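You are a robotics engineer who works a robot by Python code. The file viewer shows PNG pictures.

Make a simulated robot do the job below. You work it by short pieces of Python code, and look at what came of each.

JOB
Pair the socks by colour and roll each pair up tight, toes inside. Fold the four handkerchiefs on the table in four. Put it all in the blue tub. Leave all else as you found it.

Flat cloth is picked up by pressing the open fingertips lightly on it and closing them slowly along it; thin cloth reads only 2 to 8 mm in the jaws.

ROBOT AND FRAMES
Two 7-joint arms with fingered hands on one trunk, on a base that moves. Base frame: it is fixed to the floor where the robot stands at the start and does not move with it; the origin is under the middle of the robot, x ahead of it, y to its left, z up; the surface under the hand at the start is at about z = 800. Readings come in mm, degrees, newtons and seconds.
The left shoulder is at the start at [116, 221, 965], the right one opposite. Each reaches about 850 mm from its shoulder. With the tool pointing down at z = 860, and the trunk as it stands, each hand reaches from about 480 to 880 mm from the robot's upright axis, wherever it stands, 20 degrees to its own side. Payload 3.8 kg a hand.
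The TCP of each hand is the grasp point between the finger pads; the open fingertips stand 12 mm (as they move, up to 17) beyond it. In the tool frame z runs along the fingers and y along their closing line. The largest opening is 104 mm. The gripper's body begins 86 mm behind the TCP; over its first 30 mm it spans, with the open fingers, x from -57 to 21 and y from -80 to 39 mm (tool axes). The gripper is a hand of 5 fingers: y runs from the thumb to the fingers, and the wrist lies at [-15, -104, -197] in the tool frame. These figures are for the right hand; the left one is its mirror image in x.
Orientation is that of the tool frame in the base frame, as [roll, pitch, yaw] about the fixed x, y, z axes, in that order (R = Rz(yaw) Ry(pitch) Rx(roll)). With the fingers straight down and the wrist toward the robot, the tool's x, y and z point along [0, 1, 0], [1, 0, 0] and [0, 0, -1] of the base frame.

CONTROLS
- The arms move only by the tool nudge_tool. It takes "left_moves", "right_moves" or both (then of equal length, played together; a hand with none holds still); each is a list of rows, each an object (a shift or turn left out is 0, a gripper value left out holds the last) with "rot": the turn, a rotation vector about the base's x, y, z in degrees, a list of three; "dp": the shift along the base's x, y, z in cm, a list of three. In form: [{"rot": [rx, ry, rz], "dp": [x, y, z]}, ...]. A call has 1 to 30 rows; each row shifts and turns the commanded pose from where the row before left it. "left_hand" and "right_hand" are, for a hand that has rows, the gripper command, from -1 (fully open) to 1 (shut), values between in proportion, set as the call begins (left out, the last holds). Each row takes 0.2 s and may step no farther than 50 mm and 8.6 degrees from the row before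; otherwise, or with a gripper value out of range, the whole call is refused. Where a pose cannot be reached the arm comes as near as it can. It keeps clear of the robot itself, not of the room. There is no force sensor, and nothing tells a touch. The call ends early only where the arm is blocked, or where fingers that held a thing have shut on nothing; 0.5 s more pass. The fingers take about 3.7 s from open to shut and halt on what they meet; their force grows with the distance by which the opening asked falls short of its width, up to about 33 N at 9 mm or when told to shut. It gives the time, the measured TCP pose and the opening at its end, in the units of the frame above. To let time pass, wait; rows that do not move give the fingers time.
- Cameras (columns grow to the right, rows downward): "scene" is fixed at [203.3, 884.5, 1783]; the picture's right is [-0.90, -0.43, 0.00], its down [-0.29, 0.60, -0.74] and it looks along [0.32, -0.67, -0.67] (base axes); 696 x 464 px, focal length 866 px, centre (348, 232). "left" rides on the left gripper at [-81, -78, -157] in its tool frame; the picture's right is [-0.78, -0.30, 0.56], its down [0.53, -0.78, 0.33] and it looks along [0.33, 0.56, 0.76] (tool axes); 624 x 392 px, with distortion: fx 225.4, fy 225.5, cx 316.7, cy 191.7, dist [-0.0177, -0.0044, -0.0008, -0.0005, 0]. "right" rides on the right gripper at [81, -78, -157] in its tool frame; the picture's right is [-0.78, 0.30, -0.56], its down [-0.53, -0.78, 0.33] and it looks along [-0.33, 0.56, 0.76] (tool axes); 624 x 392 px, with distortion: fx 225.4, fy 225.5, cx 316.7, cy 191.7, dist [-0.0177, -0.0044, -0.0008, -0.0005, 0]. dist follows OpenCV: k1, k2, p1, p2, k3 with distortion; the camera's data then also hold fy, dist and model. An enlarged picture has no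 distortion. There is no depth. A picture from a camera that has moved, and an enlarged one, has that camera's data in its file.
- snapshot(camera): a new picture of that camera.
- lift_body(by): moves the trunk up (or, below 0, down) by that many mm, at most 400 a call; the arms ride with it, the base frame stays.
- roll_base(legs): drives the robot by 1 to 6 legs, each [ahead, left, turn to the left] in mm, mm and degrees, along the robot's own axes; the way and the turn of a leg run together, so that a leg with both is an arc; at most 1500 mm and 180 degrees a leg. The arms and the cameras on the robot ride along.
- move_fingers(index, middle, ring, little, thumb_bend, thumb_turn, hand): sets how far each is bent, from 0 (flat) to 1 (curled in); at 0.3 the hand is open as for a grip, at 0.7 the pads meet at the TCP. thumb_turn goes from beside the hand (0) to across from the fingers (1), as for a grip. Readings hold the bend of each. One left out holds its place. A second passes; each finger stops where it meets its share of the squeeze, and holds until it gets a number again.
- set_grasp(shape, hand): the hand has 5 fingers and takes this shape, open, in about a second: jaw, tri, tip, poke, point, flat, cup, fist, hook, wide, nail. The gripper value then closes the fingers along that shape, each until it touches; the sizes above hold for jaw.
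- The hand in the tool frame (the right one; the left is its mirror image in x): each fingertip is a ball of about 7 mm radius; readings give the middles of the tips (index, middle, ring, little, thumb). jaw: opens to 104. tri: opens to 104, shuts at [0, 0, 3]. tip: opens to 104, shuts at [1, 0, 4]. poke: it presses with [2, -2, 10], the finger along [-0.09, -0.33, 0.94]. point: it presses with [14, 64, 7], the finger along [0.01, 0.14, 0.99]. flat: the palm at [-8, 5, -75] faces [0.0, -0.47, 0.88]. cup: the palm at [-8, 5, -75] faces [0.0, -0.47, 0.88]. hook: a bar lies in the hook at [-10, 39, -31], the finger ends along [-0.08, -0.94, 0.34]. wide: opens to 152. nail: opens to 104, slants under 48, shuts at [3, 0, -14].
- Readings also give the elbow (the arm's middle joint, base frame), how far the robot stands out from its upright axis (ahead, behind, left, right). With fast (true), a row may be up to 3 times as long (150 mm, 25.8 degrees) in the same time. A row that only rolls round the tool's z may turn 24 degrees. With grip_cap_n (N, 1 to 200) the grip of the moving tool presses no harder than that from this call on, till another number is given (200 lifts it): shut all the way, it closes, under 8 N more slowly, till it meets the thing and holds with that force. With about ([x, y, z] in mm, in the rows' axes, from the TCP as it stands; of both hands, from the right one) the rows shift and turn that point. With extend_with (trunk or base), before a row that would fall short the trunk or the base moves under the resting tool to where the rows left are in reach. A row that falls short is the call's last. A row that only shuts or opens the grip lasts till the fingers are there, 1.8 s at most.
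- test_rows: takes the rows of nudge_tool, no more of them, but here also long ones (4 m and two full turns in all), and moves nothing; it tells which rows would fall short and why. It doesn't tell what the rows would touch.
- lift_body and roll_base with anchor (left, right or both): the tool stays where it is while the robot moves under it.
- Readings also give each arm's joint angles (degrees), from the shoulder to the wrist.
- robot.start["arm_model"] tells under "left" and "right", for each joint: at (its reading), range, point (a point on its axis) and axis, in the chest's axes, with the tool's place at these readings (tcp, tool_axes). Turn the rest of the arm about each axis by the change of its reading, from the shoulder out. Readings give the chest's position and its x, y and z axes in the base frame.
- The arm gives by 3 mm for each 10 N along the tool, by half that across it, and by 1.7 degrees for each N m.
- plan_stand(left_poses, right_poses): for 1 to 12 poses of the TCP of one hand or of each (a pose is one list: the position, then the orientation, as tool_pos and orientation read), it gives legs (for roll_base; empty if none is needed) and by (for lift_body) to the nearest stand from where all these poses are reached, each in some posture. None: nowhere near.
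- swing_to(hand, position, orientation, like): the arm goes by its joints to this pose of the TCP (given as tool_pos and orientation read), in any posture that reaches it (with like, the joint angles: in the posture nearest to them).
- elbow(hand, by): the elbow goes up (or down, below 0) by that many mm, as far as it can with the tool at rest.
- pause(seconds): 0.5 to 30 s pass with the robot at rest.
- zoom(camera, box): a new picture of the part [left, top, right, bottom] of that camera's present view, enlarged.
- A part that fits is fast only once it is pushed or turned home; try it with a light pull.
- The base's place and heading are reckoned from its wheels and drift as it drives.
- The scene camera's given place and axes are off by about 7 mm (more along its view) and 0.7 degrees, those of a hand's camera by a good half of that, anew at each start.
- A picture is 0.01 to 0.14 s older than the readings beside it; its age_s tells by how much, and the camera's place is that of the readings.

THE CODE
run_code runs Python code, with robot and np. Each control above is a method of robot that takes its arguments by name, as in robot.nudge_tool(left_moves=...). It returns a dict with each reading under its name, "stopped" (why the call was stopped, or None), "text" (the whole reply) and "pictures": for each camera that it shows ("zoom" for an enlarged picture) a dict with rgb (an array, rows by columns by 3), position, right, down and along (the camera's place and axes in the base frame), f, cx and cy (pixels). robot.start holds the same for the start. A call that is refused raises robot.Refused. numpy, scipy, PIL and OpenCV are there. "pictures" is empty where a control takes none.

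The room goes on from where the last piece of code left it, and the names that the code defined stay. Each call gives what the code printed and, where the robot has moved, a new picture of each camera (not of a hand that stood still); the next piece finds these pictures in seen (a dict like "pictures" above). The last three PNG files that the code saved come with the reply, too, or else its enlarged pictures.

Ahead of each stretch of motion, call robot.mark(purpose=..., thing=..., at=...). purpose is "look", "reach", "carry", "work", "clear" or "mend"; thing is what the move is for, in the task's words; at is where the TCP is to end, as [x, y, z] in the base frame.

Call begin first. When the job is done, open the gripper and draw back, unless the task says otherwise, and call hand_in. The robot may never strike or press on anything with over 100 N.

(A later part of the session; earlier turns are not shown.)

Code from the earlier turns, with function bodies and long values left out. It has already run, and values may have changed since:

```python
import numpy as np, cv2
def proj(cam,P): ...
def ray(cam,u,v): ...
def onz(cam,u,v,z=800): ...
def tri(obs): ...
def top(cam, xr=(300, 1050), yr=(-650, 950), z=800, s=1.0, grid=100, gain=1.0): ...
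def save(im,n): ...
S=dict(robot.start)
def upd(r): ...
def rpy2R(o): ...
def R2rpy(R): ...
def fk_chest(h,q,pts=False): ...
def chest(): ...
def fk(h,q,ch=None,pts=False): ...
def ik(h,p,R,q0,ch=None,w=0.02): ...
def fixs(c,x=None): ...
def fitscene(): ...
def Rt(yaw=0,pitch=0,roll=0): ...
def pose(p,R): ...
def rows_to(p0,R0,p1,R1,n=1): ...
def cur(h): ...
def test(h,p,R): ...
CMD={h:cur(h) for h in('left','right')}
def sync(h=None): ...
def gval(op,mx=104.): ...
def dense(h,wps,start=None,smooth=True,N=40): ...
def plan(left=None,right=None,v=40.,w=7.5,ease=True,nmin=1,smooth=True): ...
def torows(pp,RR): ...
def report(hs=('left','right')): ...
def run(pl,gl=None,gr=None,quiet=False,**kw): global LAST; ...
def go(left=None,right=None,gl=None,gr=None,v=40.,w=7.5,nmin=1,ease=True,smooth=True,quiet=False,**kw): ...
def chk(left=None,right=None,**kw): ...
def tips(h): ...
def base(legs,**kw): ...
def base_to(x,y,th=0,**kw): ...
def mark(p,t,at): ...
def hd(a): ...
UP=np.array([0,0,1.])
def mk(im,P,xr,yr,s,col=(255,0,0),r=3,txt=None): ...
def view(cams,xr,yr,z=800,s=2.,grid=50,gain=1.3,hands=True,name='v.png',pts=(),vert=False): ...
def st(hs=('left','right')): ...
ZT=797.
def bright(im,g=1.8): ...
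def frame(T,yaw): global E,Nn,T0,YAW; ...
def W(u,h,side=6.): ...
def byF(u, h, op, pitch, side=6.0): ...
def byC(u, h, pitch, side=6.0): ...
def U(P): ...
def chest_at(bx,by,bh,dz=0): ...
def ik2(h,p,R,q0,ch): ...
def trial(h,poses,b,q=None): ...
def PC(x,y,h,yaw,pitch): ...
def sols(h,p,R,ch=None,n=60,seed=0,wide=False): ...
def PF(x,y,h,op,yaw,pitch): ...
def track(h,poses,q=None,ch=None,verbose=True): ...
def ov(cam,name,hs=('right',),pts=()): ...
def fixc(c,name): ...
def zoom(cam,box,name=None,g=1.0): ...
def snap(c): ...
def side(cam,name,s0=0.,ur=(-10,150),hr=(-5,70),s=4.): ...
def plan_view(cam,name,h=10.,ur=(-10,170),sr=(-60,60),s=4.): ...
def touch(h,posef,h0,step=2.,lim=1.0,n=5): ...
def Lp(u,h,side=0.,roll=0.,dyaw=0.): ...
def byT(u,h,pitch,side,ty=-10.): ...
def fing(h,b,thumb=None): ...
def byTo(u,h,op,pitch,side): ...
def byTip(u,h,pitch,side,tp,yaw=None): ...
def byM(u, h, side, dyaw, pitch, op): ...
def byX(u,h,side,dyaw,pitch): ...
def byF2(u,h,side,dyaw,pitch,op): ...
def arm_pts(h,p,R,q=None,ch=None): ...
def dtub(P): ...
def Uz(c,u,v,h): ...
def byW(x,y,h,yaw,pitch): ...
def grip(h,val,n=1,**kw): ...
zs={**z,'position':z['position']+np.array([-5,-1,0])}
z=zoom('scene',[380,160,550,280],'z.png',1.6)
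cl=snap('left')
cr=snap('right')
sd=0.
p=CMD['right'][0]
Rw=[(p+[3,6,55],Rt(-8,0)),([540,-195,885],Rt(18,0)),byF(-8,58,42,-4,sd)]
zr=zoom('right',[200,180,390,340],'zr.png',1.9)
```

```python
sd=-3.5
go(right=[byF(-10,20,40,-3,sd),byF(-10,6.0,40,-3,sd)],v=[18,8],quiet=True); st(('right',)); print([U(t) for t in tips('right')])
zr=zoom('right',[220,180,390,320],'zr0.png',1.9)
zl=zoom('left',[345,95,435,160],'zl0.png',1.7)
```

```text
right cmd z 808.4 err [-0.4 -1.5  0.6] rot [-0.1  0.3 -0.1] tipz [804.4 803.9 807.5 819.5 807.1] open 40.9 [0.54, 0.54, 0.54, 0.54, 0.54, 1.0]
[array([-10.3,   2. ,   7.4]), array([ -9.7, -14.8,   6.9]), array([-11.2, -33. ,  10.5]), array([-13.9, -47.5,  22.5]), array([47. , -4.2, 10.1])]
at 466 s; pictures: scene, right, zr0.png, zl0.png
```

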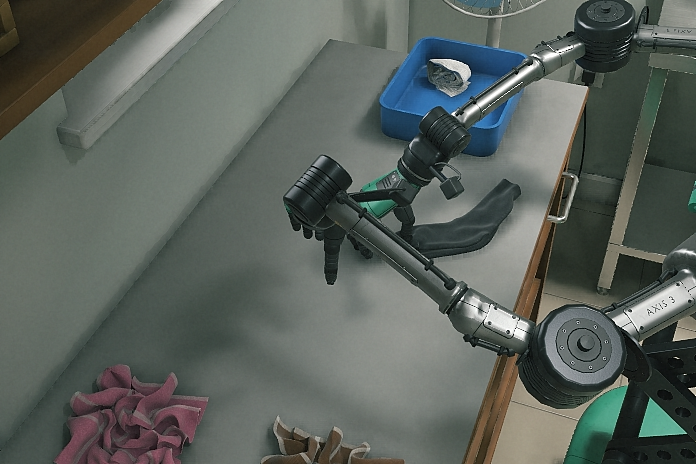

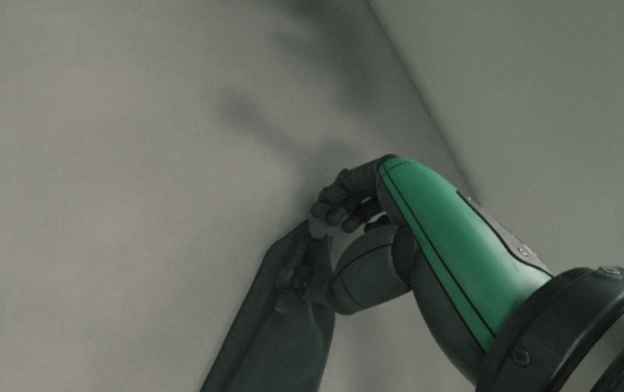

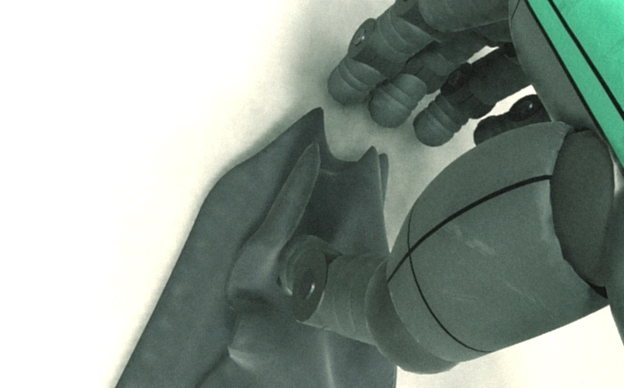

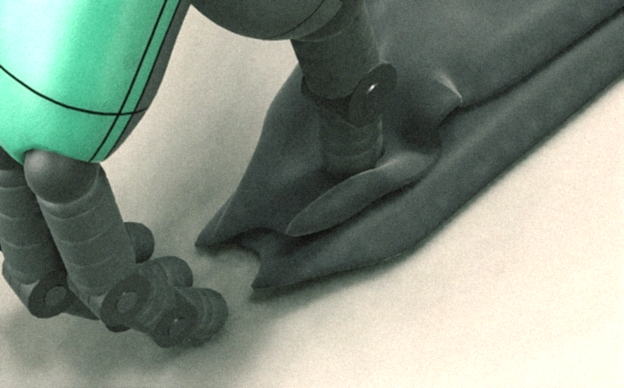

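```python
mark('work','black pair: pinch the toes',byF(29,5.6,0,-12,sd)[0])
wp=[byF(0,5.8,30,-3,sd),byF(11,5.7,19,-5,sd),byF(22,5.7,8,-8,sd),byF(29,5.7,0,-13,sd),byF(29.1,5.7,0,-15,sd)]
go(right=wp,gr=1.0,nmin=8,ease=False,quiet=True); st(('right',)); print([U(t) for t in tips('right')])
zl=zoom('left',[345,85,435,150],'zl0.png',1.7)
go(right=[byC(42,22,-4,sd),byC(49,32,12,sd)],v=10,w=6,quiet=True); st(('right',)); print([U(t) for t in tips('right')])
zr=zoom('right',[220,180,390,320],'zr.png',1.9)
zl=zoom('left',[350,75,440,140],'zl.png',1.7)
```

```text
right cmd z 808.4 err [ 0.6 -1.1  1.2] rot [ 0.2 -0.4 -0.2] tipz [804.6 803.4 810.  820.7 808.1] open 0.0 [0.69, 0.71, 0.72, 0.72, 0.7, 1.0]
[array([31. ,  2.2,  7.6]), array([ 33.9, -15.6,   6.4]), array([ 35.6, -32.7,  13. ]), array([ 30. , -47.6,  23.7]), array([45.8, -5. , 11.1])]
right cmd z 832.9 err [-0.3 -1.7 -0.2] rot [-0.1  0.1 -0.3] tipz [830.  829.3 832.8 844.3 827.7] open 0.0 [0.68, 0.71, 0.72, 0.72, 0.71, 1.0]
[array([45.3,  2.3, 33. ]), array([ 48.7, -15. ,  32.3]), array([ 51.8, -32.6,  35.8]), array([ 52. , -47.7,  47.3]), array([57.1, -5. , 30.7])]
at 470 s; pictures: scene, right, zl0.png, zr.png, zl.png
```

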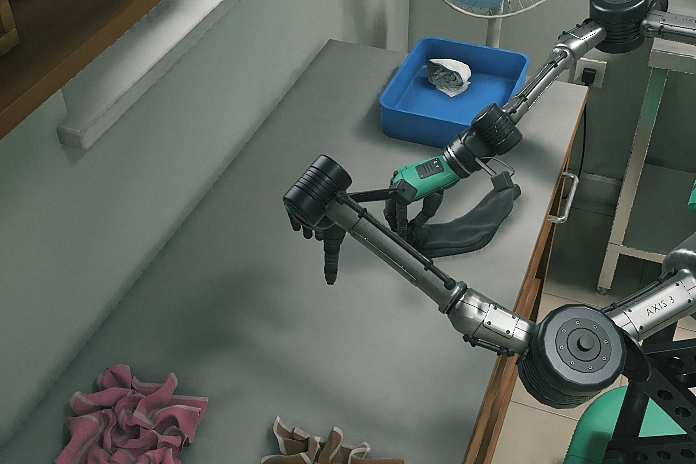

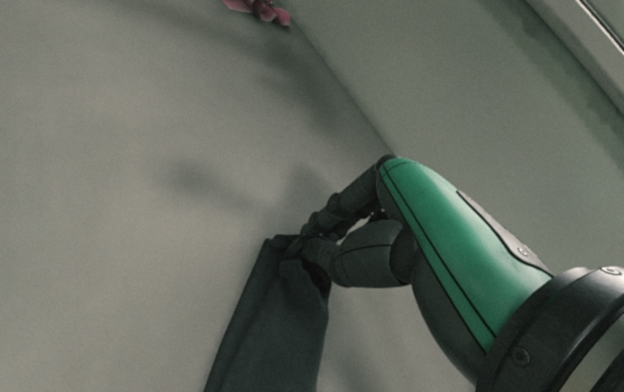

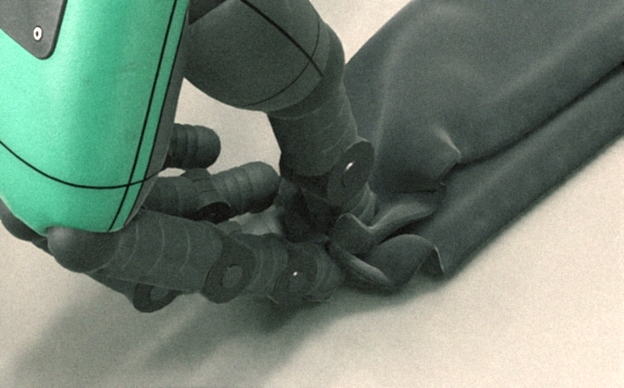

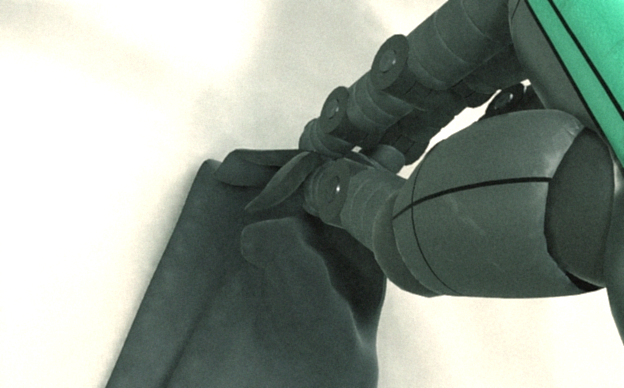

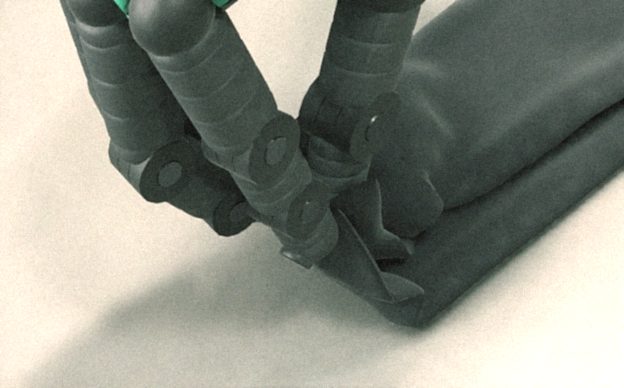

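```python
mark('work','black socks: first fold of the toes',byC(92,33,43,sd)[0])
Rw=[byC(64,40,28,sd),byC(80,38,38,sd),byC(92,32,43,sd)]
if chk(None,Rw): go(right=Rw,v=11,w=7,quiet=True)
st(('right',)); print([U(t) for t in tips('right')])
zr=zoom('right',[210,180,380,320],'zr.png',1.9)
zl=zoom('left',[360,65,450,130],'zl.png',1.7)
z=zoom('scene',[380,195,470,265],'z.png',1.6)
```

```text
6 rows: every row is in reach
right fingertips at the last pose, as now bent (base frame): [[559.0, -125.0, 830.0], [568.0, -141.0, 829.0], [575.0, -157.0, 831.0], [578.0, -173.0, 840.0], [555.0, -136.0, 824.0]]
right cmd z 831.9 err [-1.2 -1.6 -0.7] rot [-0.1  0.1 -0.1] tipz [831.9 829.6 831.  840.8 823.8] open 0.0 [0.68, 0.71, 0.72, 0.72, 0.71, 1.0]
[array([90.3,  3. , 34.9]), array([ 92.9, -14.4,  32.6]), array([ 97.2, -32. ,  34. ]), array([103.3, -47.1,  43.8]), array([99.2, -4.4, 26.8])]
at 472 s; pictures: scene, right, zr.png, zl.png, z.png
```

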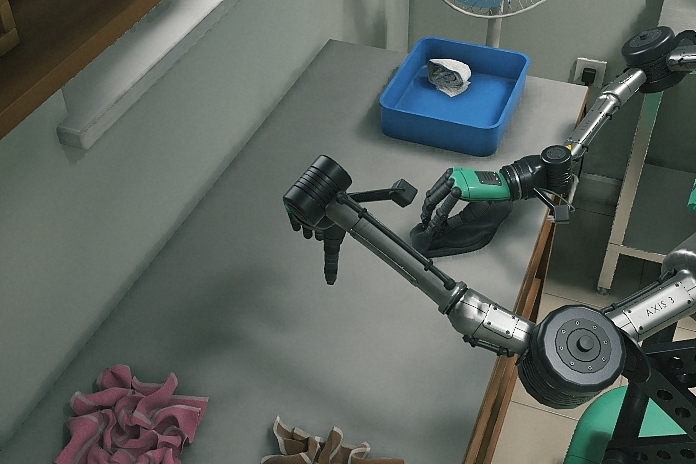

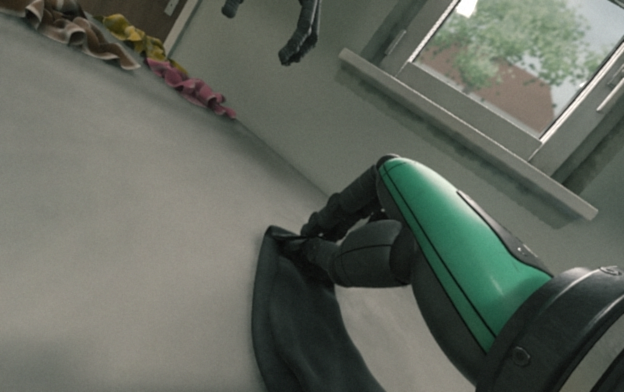

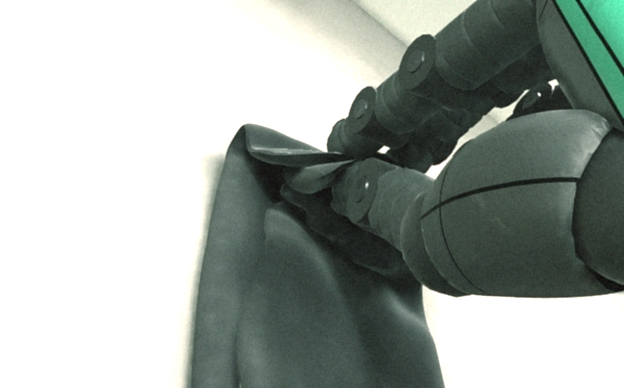

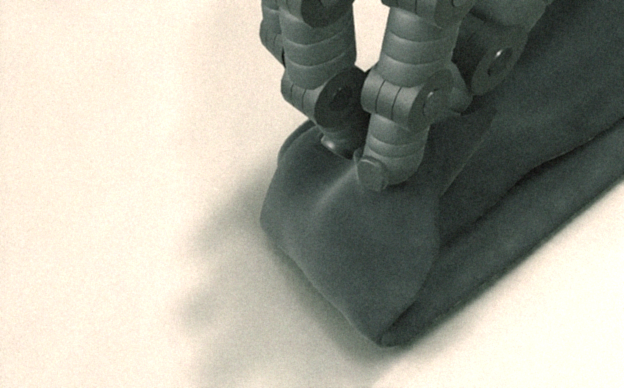

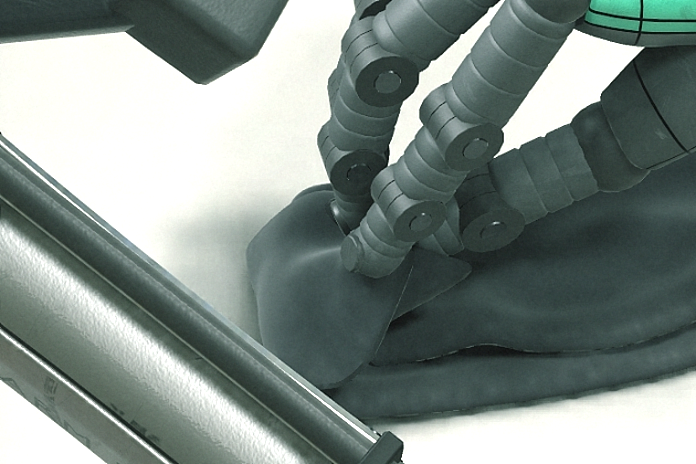

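```python
T=tips('right'); print('index in left zoom',np.round(proj(zl,T[0])),'in scene zoom',np.round(proj(z,T[0])))
offl=T[0]-onz(zl,390,160,T[0][2]); print(offl)
for p,h in [((385,345),6),((262,220),12),((320,290),10),((280,155),14),((438,245),22),((493,113),32)]: print(p,U(onz(zl,*p,ZT+h)+offl))
```

```text
index in left zoom [391. 144.] in scene zoom [387. 245.]
[-0.18547746 -4.95046081  0.        ]
(385, 345) [64.4 24.4  6. ]
(262, 220) [ 68.9 -30.8  12. ]
(320, 290) [64.3 -0.1 10. ]
(280, 155) [ 84.7 -42.6  14. ]
(438, 245) [85.3 22.9 22. ]
(493, 113) [112.6  11.1  32. ]
at 472 s; pictures: none, as the robot has not moved
```

```python
mark('work','black pair: press the first fold',byF(87,17,30,-20,sd)[0])
go(right=[byF(92,29,0,28,sd),byF(91,24,0,10,sd)],v=8,w=7,quiet=True)
go(right=[byF(89,19,12,-10,sd),byF(88,17,24,-18,sd),byF(87,16,30,-22,sd)],gr=gval(31),nmin=6,ease=False,quiet=True)
st(('right',)); print([U(t) for t in tips('right')])
zr=zoom('right',[240,170,380,300],'zr.png',2.0)
zl=zoom('left',[360,65,450,130],'zl.png',1.7)
plan_view({**zr,'rgb':bright(zr['rgb'],2.0)},'pv.png',h=20,ur=(50,160),sr=(-50,45),s=6);
```

```text
right cmd z 825.0 err [-1.3 -1.8 -0.4] rot [0.1 0.1 0. ] tipz [812.9 812.2 815.9 827.3 830.2] open 32.2 [0.59, 0.57, 0.58, 0.58, 0.57, 1.0]
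[array([90.4,  1.7, 15.9]), array([ 87.7, -14.9,  15.2]), array([ 87.3, -30.9,  18.9]), array([ 80.5, -47.3,  30.3]), array([130.4,  -4.9,  33.2])]
at 475 s; pictures: scene, right, zr.png, zl.png, pv.png
```

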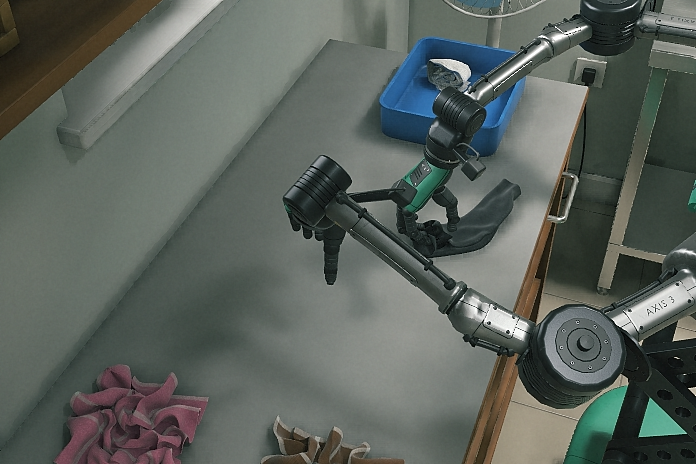

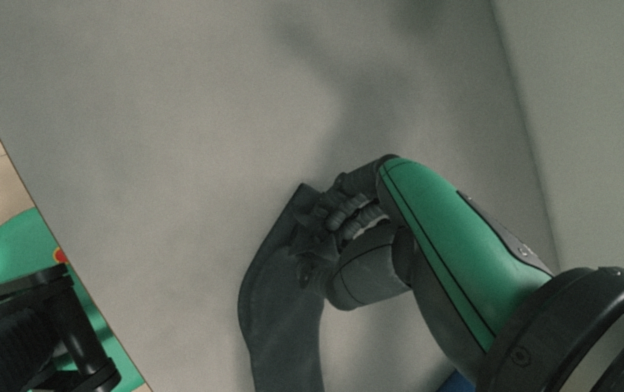

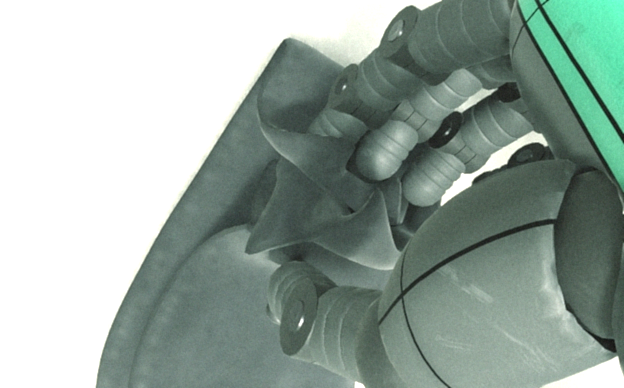

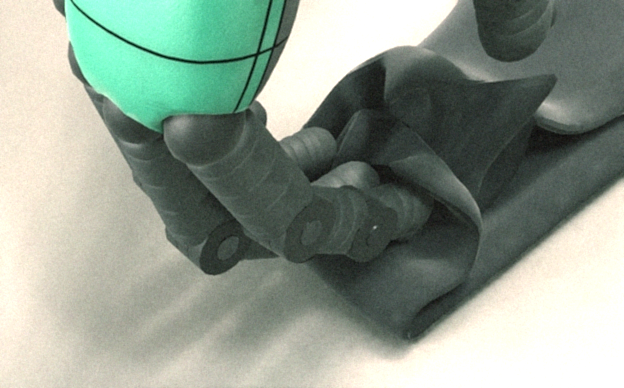

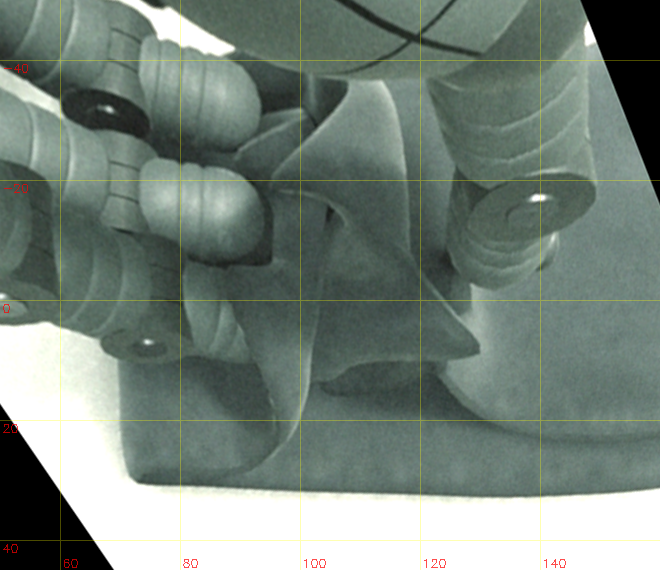

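```python
go(right=[byF(88,27,30,-24,sd)],v=4,quiet=True)
st(('right',)); print([U(t) for t in tips('right')])
zr=zoom('right',[240,170,380,300],'zr.png',2.0)
zl=zoom('left',[360,65,450,130],'zl.png',1.7)
plan_view({**zr,'rgb':bright(zr['rgb'],2.0)},'pv.png',h=22,ur=(50,160),sr=(-50,45),s=6);
```

```text
right cmd z 836.6 err [-0.2 -1.7 -0.3] rot [-0.   0.  -0.1] tipz [824.1 823.3 827.  838.1 842.7] open 31.7 [0.58, 0.58, 0.59, 0.58, 0.58, 1.0]
[array([89.1,  1.6, 27.1]), array([ 88.8, -15.9,  26.3]), array([ 87.2, -31.6,  30. ]), array([ 80.1, -47.9,  41.1]), array([129.8,  -5.4,  45.7])]
at 477 s; pictures: scene, right, zr.png, zl.png, pv.png
```

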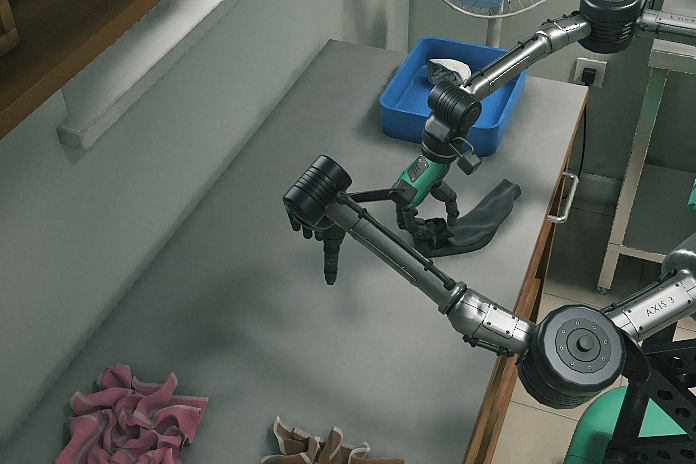

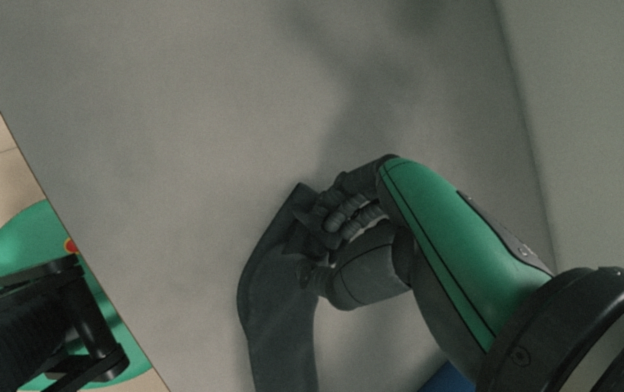

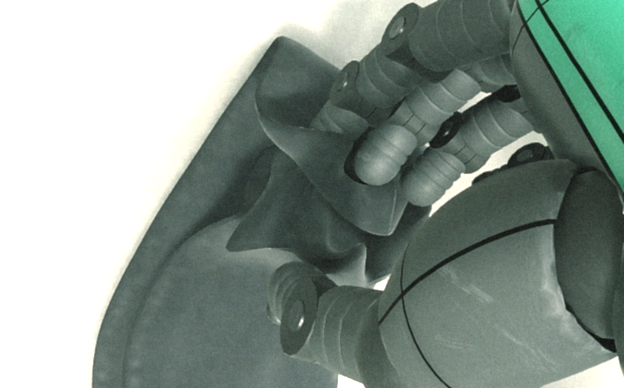

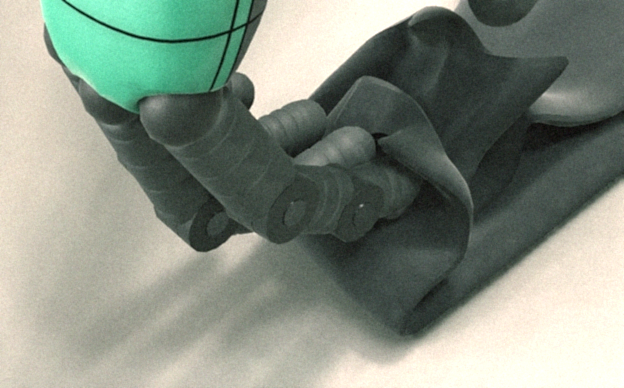

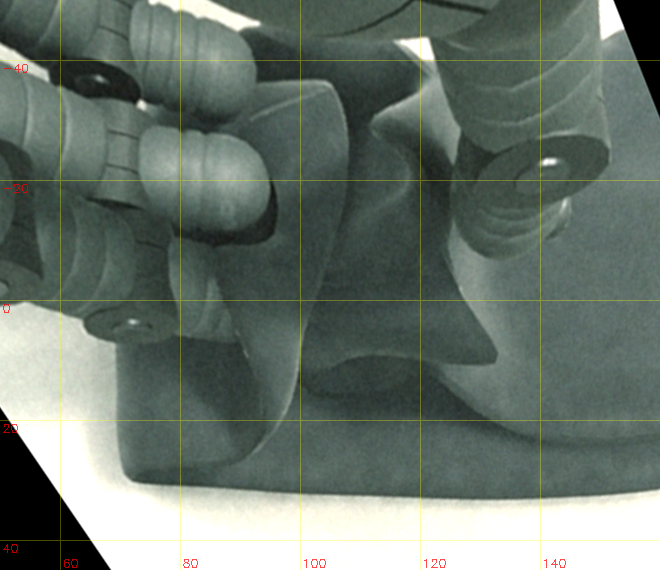

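```python
go(right=[byF(86,37,30,-24,sd)],v=4,quiet=True)
st(('right',)); print([U(t) for t in tips('right')])
zr=zoom('right',[240,170,380,300],'zr.png',2.0)
zl=zoom('left',[360,65,450,130],'zl.png',1.7)
```

```text
right cmd z 846.6 err [-0.3 -2.  -1.1] rot [-0.1  0.1 -0.2] tipz [833.3 832.5 836.1 847.3 851.9] open 31.7 [0.58, 0.58, 0.59, 0.58, 0.58, 1.0]
[array([87.4,  1.4, 36.3]), array([ 87.2, -16.1,  35.5]), array([ 85.6, -31.8,  39.1]), array([ 78.5, -48.1,  50.3]), array([128.1,  -5.5,  54.9])]
at 478 s; pictures: scene, right, zr.png, zl.png
```

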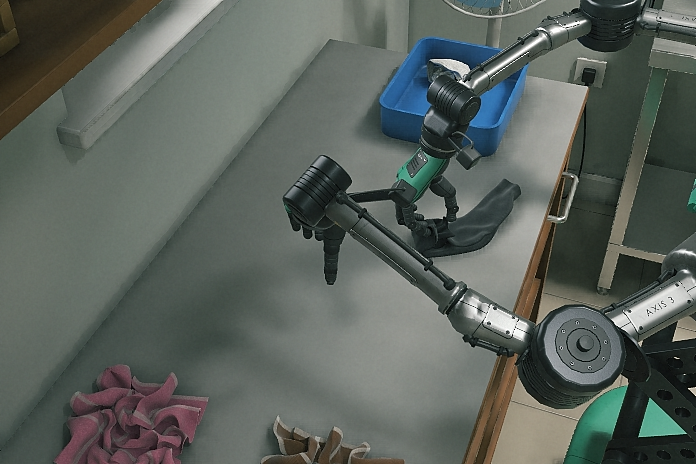

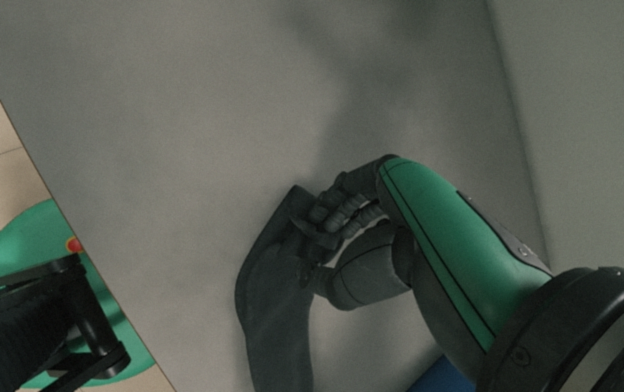

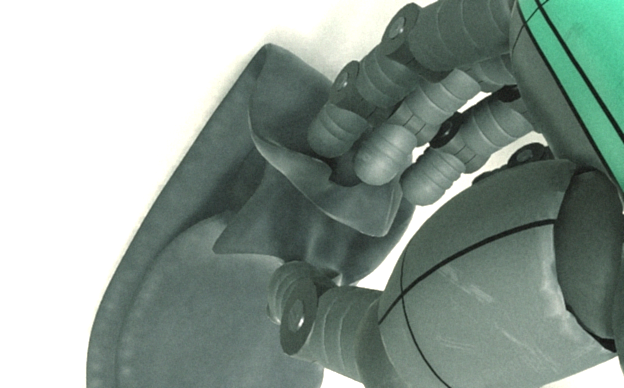

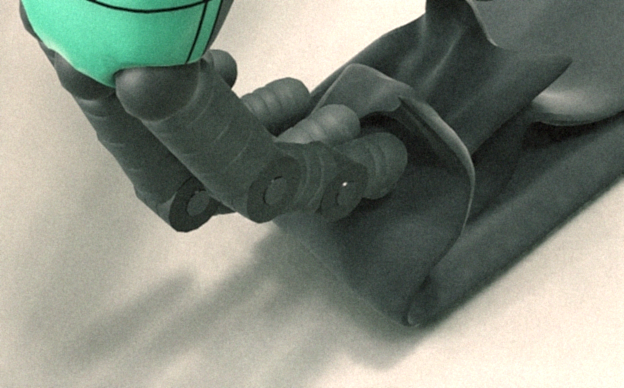

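```python
go(right=[byF(78,33,30,-22,sd),byF(71,28,30,-20,sd)],v=4,quiet=True)
zl=zoom('left',[360,65,450,130],'zl0.png',1.7)
go(right=[byF(76,23,30,-21,sd),byF(81,19,30,-24,sd)],v=4,quiet=True)
st(('right',)); print([U(t) for t in tips('right')])
zl=zoom('left',[360,65,450,130],'zl.png',1.7)
zr=zoom('right',[240,170,380,300],None,2.0)
plan_view({**zr,'rgb':bright(zr['rgb'],2.0)},'pv.png',h=22,ur=(50,160),sr=(-50,45),s=6);
```

```text
right cmd z 828.6 err [-0.9 -1.8 -1.1] rot [-0.1 -0.1 -0.2] tipz [815.3 814.5 818.2 829.4 833.9] open 31.7 [0.58, 0.58, 0.59, 0.58, 0.58, 1.0]
[array([82.7,  1.9, 18.3]), array([ 82.5, -15.6,  17.5]), array([ 80.9, -31.3,  21.2]), array([ 73.8, -47.6,  32.4]), array([123.4,  -5. ,  36.9])]
at 481 s; pictures: scene, right, zl0.png, zl.png, pv.png
```

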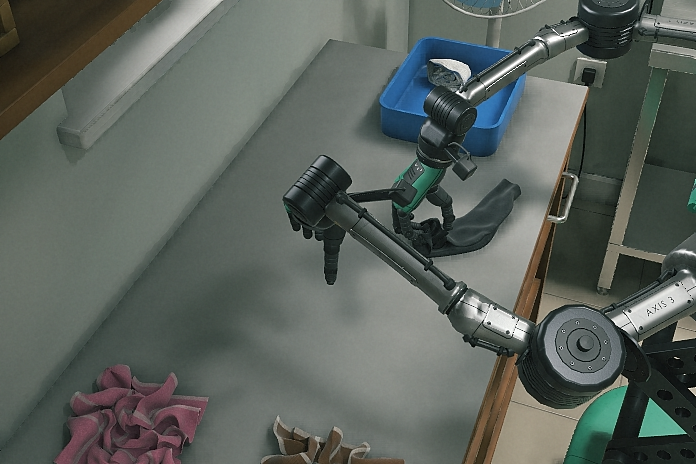

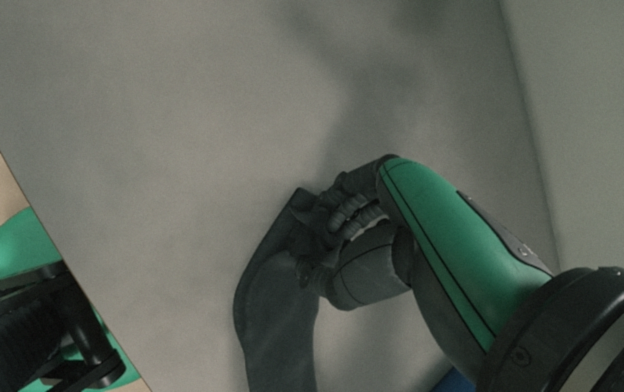

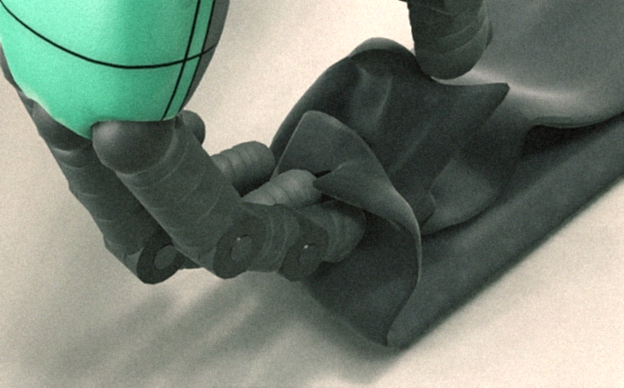

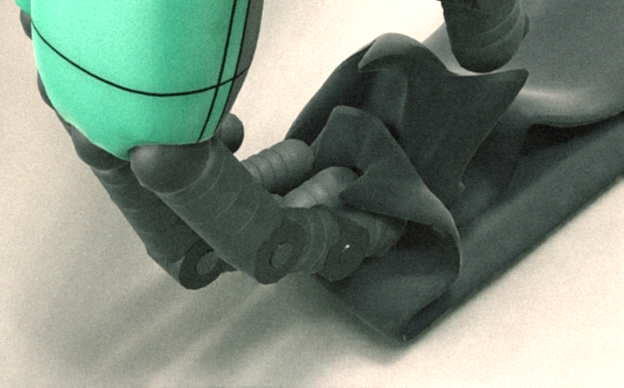

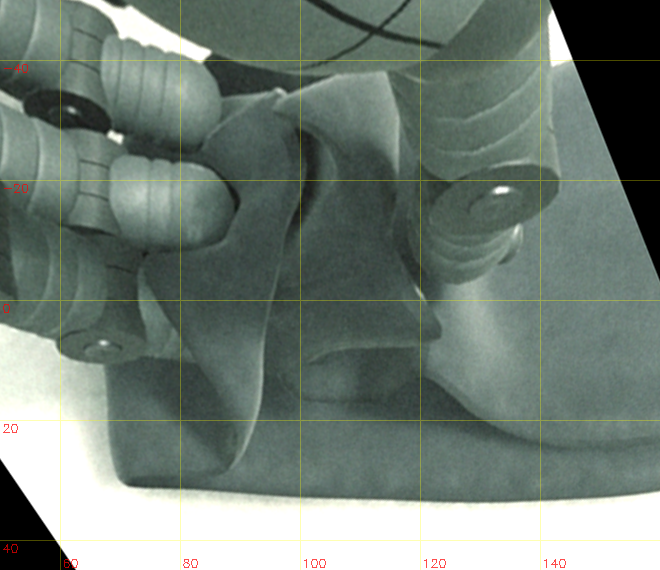

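```python
go(right=[byF(85,31,30,-22,sd),byF(94,37,30,-18,sd),byF(103,36,30,-14,sd)],v=5,quiet=True)
st(('right',)); print([U(t) for t in tips('right')])
zl=zoom('left',[360,65,450,130],'zl.png',1.7)
zr=zoom('right',[240,170,380,300],'zr.png',2.0)
```

```text
right cmd z 842.2 err [-1.  -1.7 -0.5] rot [ 0.2 -0.1 -0.1] tipz [833.  832.2 836.1 848.3 844. ] open 31.7 [0.58, 0.58, 0.59, 0.58, 0.58, 1.0]
[array([104.8,   2.2,  36. ]), array([104.4, -15.3,  35.2]), array([103.5, -31. ,  39.1]), array([ 98.4, -47.3,  51.3]), array([148.1,  -4.9,  47. ])]
at 483 s; pictures: scene, right, zl.png, zr.png
```

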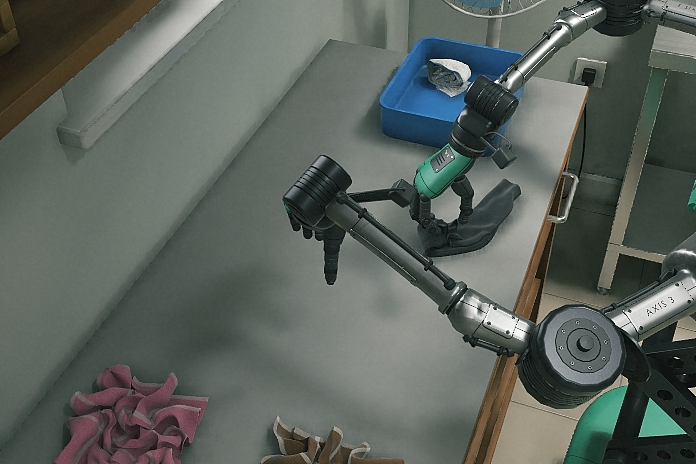

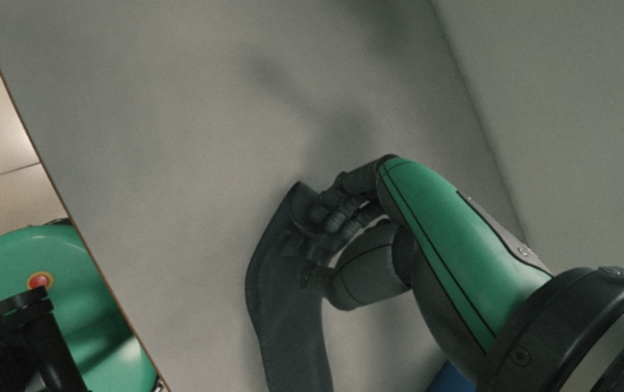

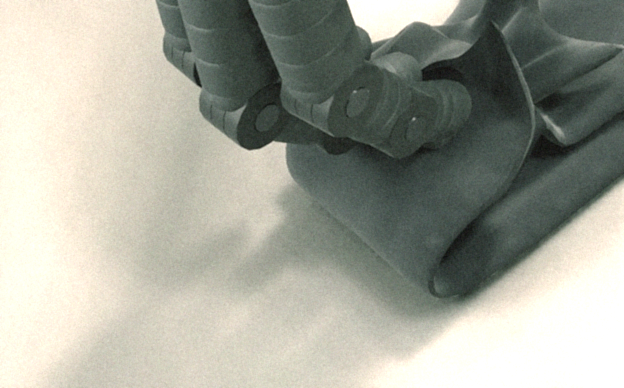

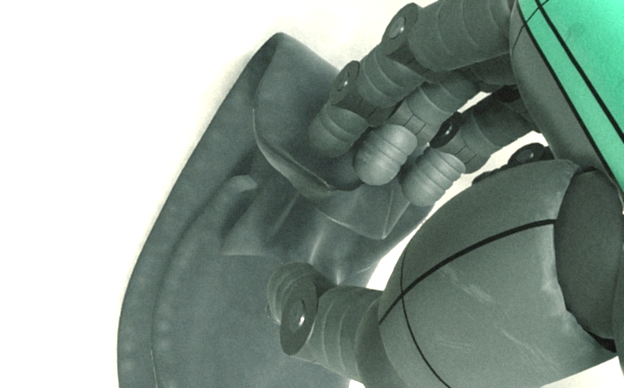

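```python
mark('work','black pair: hold the flap with the thumb',byT(115,18,30,sd,-9)[0])
go(right=[byF(102,32,16,-24,sd),byF(100,30,2,-33,sd)],gr=gval(3),nmin=7,ease=False,quiet=True); print([U(t) for t in tips('right')],S['right_opening'])
zl=zoom('left',[365,60,455,125],'zl0.png',1.7)
go(right=[byT(113,30,-8,sd,-9),byT(114,21,12,sd,-9),byT(114,17,30,sd,-9)],v=8,w=7.5,quiet=True); print([U(t) for t in tips('right')]); st(('right',))
zr=zoom('right',[240,170,380,300],'zr.png',2.0)
zl=zoom('left',[365,60,455,125],'zl.png',1.7)
```

```text
[array([101.8,   1.9,  30.3]), array([101.2, -14.4,  30.4]), array([103.9, -30.7,  34.5]), array([ 94.8, -47.1,  43.4]), array([106.2,  -6.7,  37.1])] 1.7
[array([102.7,   1.9,  24.1]), array([101.9, -14.8,  26.3]), array([109.4, -31.3,  24.9]), array([114.4, -48.5,  35.6]), array([115.4,  -5.4,  17.6])]
right cmd z 822.0 err [-0.6 -1.5 -0.4] rot [ 0.1 -0.2 -0. ] tipz [821.1 823.3 821.9 832.6 814.6] open 1.4 [0.7, 0.7, 0.72, 0.72, 0.69, 1.0]
at 488 s; pictures: scene, right, zl0.png, zr.png, zl.png
```

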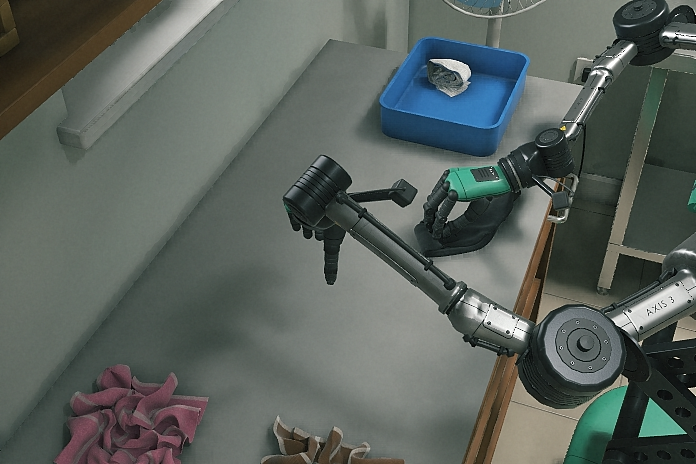

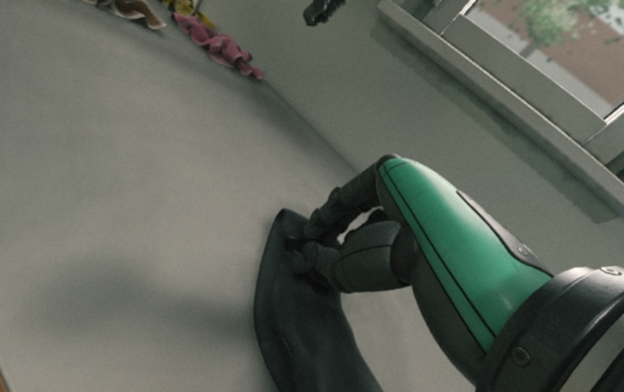

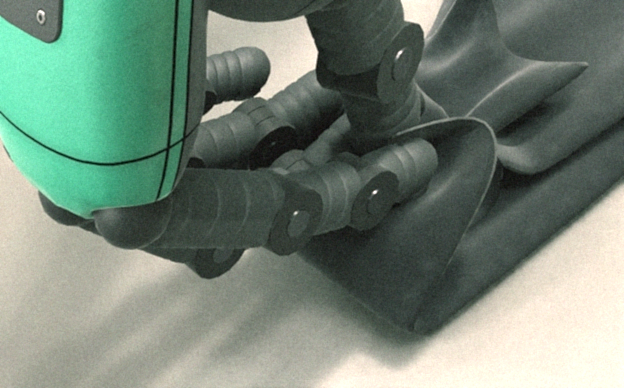

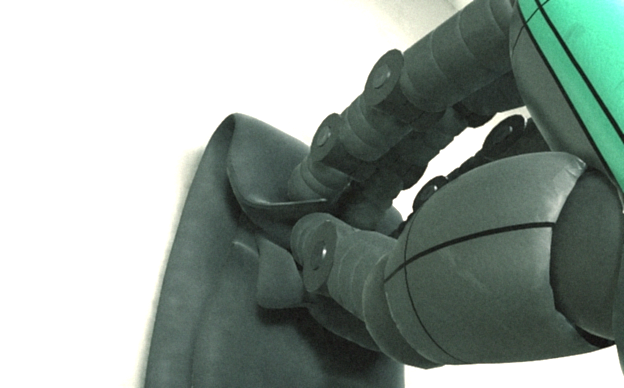

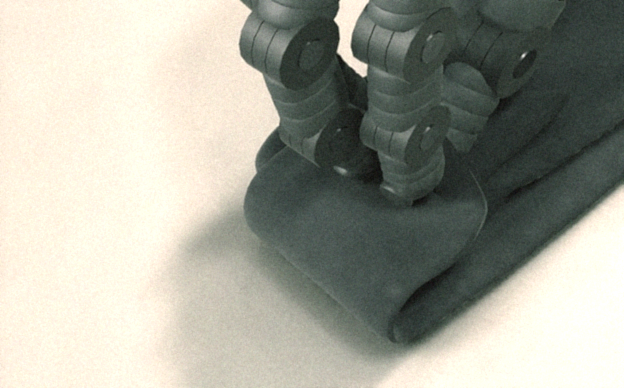

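```python
zr=zoom('right',[285,215,355,275],'zr.png',2.6)
z=zoom('scene',[405,210,465,260],'z.png',2.0)
```

```text
at 488 s; pictures: zr.png, z.png
```

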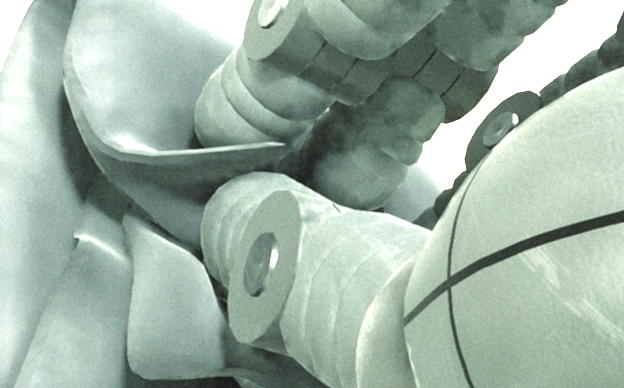

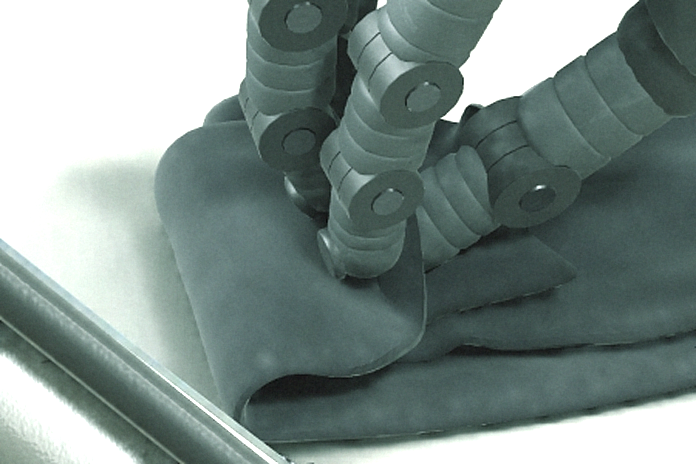

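```python
go(right=[byTo(113.5,15,14,30,sd)],gr=gval(15),nmin=3,ease=False,quiet=True); print([U(t) for t in tips('right')],S['right_opening'])
zr=zoom('right',[260,180,370,290],'zr.png',2.4)
zl=zoom('left',[365,60,455,125],'zl.png',1.7)
z=zoom('scene',[400,205,470,262],'z.png',2.0)
```

```text
[array([89.6,  1.1, 28.8]), array([ 89.2, -15.5,  30.2]), array([ 90.9, -31.5,  32.8]), array([ 95.2, -46.1,  44. ]), array([117.3,  -3.7,  15.1])] 17.2
at 489 s; pictures: scene, right, zr.png, zl.png, z.png
```

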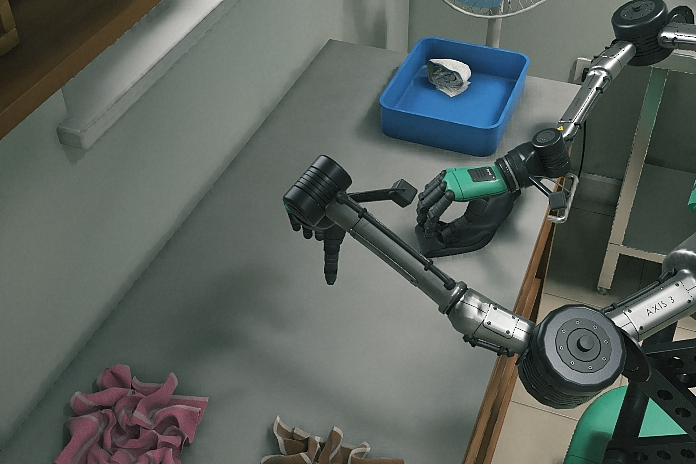

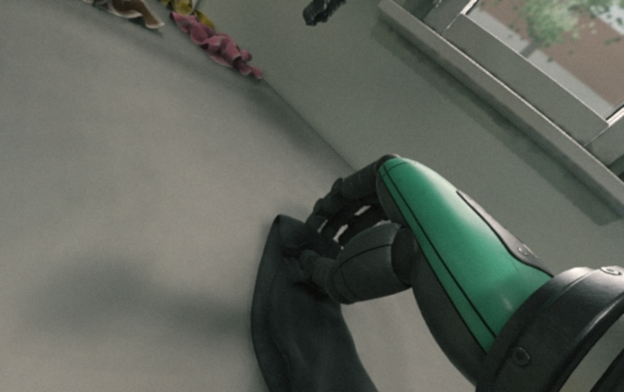

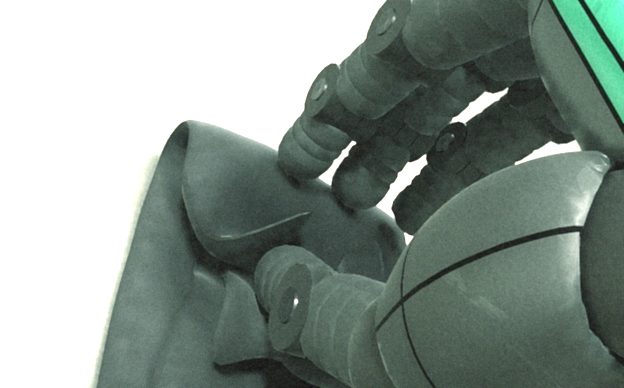

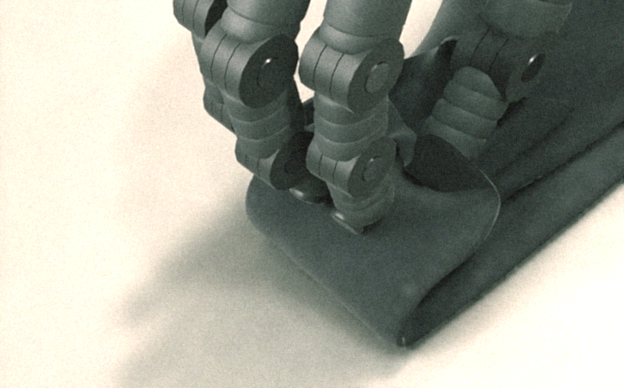

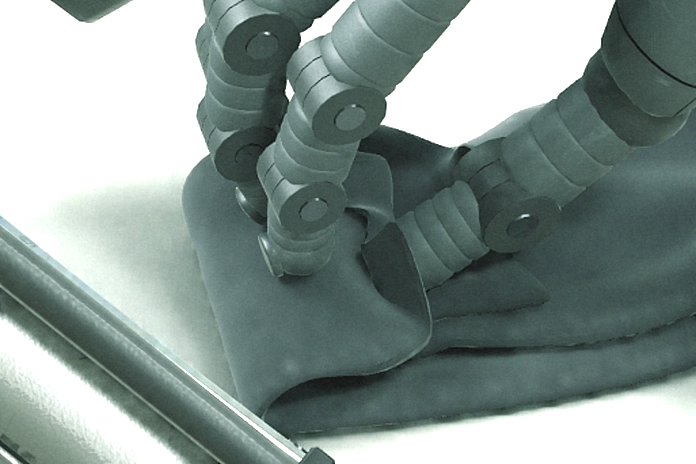

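```python
go(right=[byTo(113.5,15,38,24,sd)],gr=gval(39),nmin=4,ease=False,quiet=True); print([U(t) for t in tips('right')],S['right_opening'])
zr=zoom('right',[250,170,370,290],'zr.png',2.4)
zl=zoom('left',[365,60,455,125],'zl.png',1.7)
```

```text
[array([66.7,  1.8, 36.2]), array([ 65.8, -14.2,  35.5]), array([ 67.3, -30.3,  39.4]), array([ 70.1, -47. ,  51. ]), array([117.5,  -3.8,  13.5])] 39.8
at 490 s; pictures: scene, right, zr.png, zl.png
```

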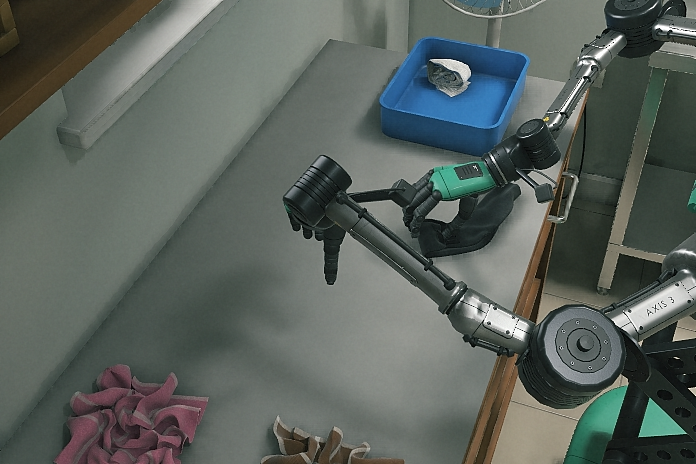

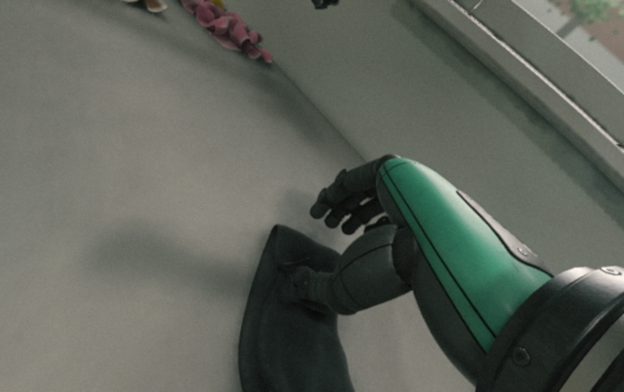

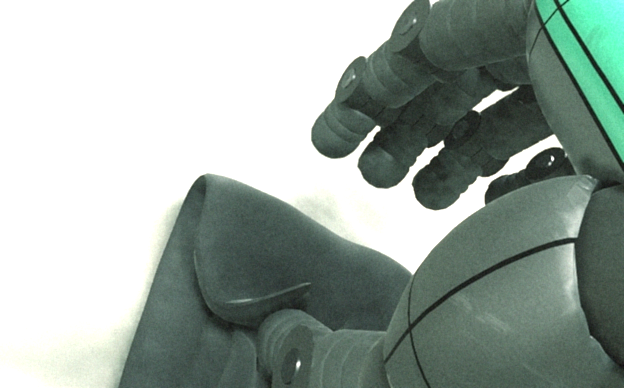

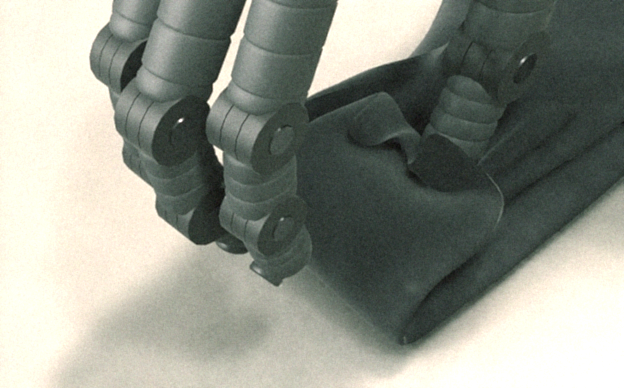

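```python
mark('work','black pair: second turn',byX(152,38,-8,12,42)[0])
go(right=[byTo(114,15,39,6,sd),byF(64,5.9,39,-10,sd)],w=7,quiet=True); print([U(t) for t in tips('right')]); st(('right',))
wp=[byF(76,5.9,28,-13,sd),byF(88,5.9,14,-20,sd),byF(100,6.0,0,-29,sd),byF(100.5,6.0,0,-32,sd)]
go(right=wp,gr=1.0,nmin=8,ease=False,quiet=True); st(('right',)); print([U(t) for t in tips('right')])
zl=zoom('left',[375,50,465,115],'zl0.png',1.7)
Rw=[byX(119,30,-4,2,-4),byX(135,42,-5,7,22),byX(153,38,-8,12,42)]
if chk(None,Rw): go(right=Rw,v=10,w=7,quiet=True)
st(('right',)); print([U(t) for t in tips('right')])
zr=zoom('right',[210,180,380,320],'zr.png',1.9)
z=zoom('scene',[415,185,515,260],'z.png',1.7)
```

```text
[array([65.3,  1.2,  7.1]), array([ 64.8, -14.7,   6.3]), array([ 63.8, -30.8,  10.4]), array([ 59.5, -47.5,  21.6]), array([117.7,  -3.7,  16.9])]
right cmd z 811.4 err [-0.  -1.4  1.1] rot [-0.   0.2  0. ] tipz [804.1 803.3 807.4 818.6 813.9] open 39.1 [0.54, 0.56, 0.55, 0.55, 0.55, 1.0]
right cmd z 810.1 err [-1.6 -1.4  0.1] rot [-0.1  0.3  0.1] tipz [805.6 805.1 809.7 819.  814.9] open 0.0 [0.69, 0.71, 0.72, 0.72, 0.69, 1.0]
[array([106. ,   2.3,   8.6]), array([105. , -13.8,   8.1]), array([106. , -32.5,  12.7]), array([ 97.8, -46.6,  22. ]), array([121. ,  -5.2,  17.9])]
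12 rows: every row is in reach
right fingertips at the last pose, as now bent (base frame): [[511.0, -168.0, 836.0], [524.0, -178.0, 837.0], [535.0, -193.0, 836.0], [542.0, -209.0, 847.0], [508.0, -182.0, 825.0]]
right cmd z 838.0 err [-0.7 -1.5 -0.6] rot [-0.2  0.2  0.1] tipz [837.3 836.5 837.6 848.1 828. ] open 0.0 [0.67, 0.69, 0.72, 0.72, 0.69, 1.0]
[array([151.9,  -0.8,  40.3]), array([146.5, -16.9,  39.5]), array([150.6, -37.4,  40.6]), array([154.2, -52.6,  51.1]), array([164. , -10.3,  31. ])]
at 497 s; pictures: scene, right, zl0.png, zr.png, z.png
```

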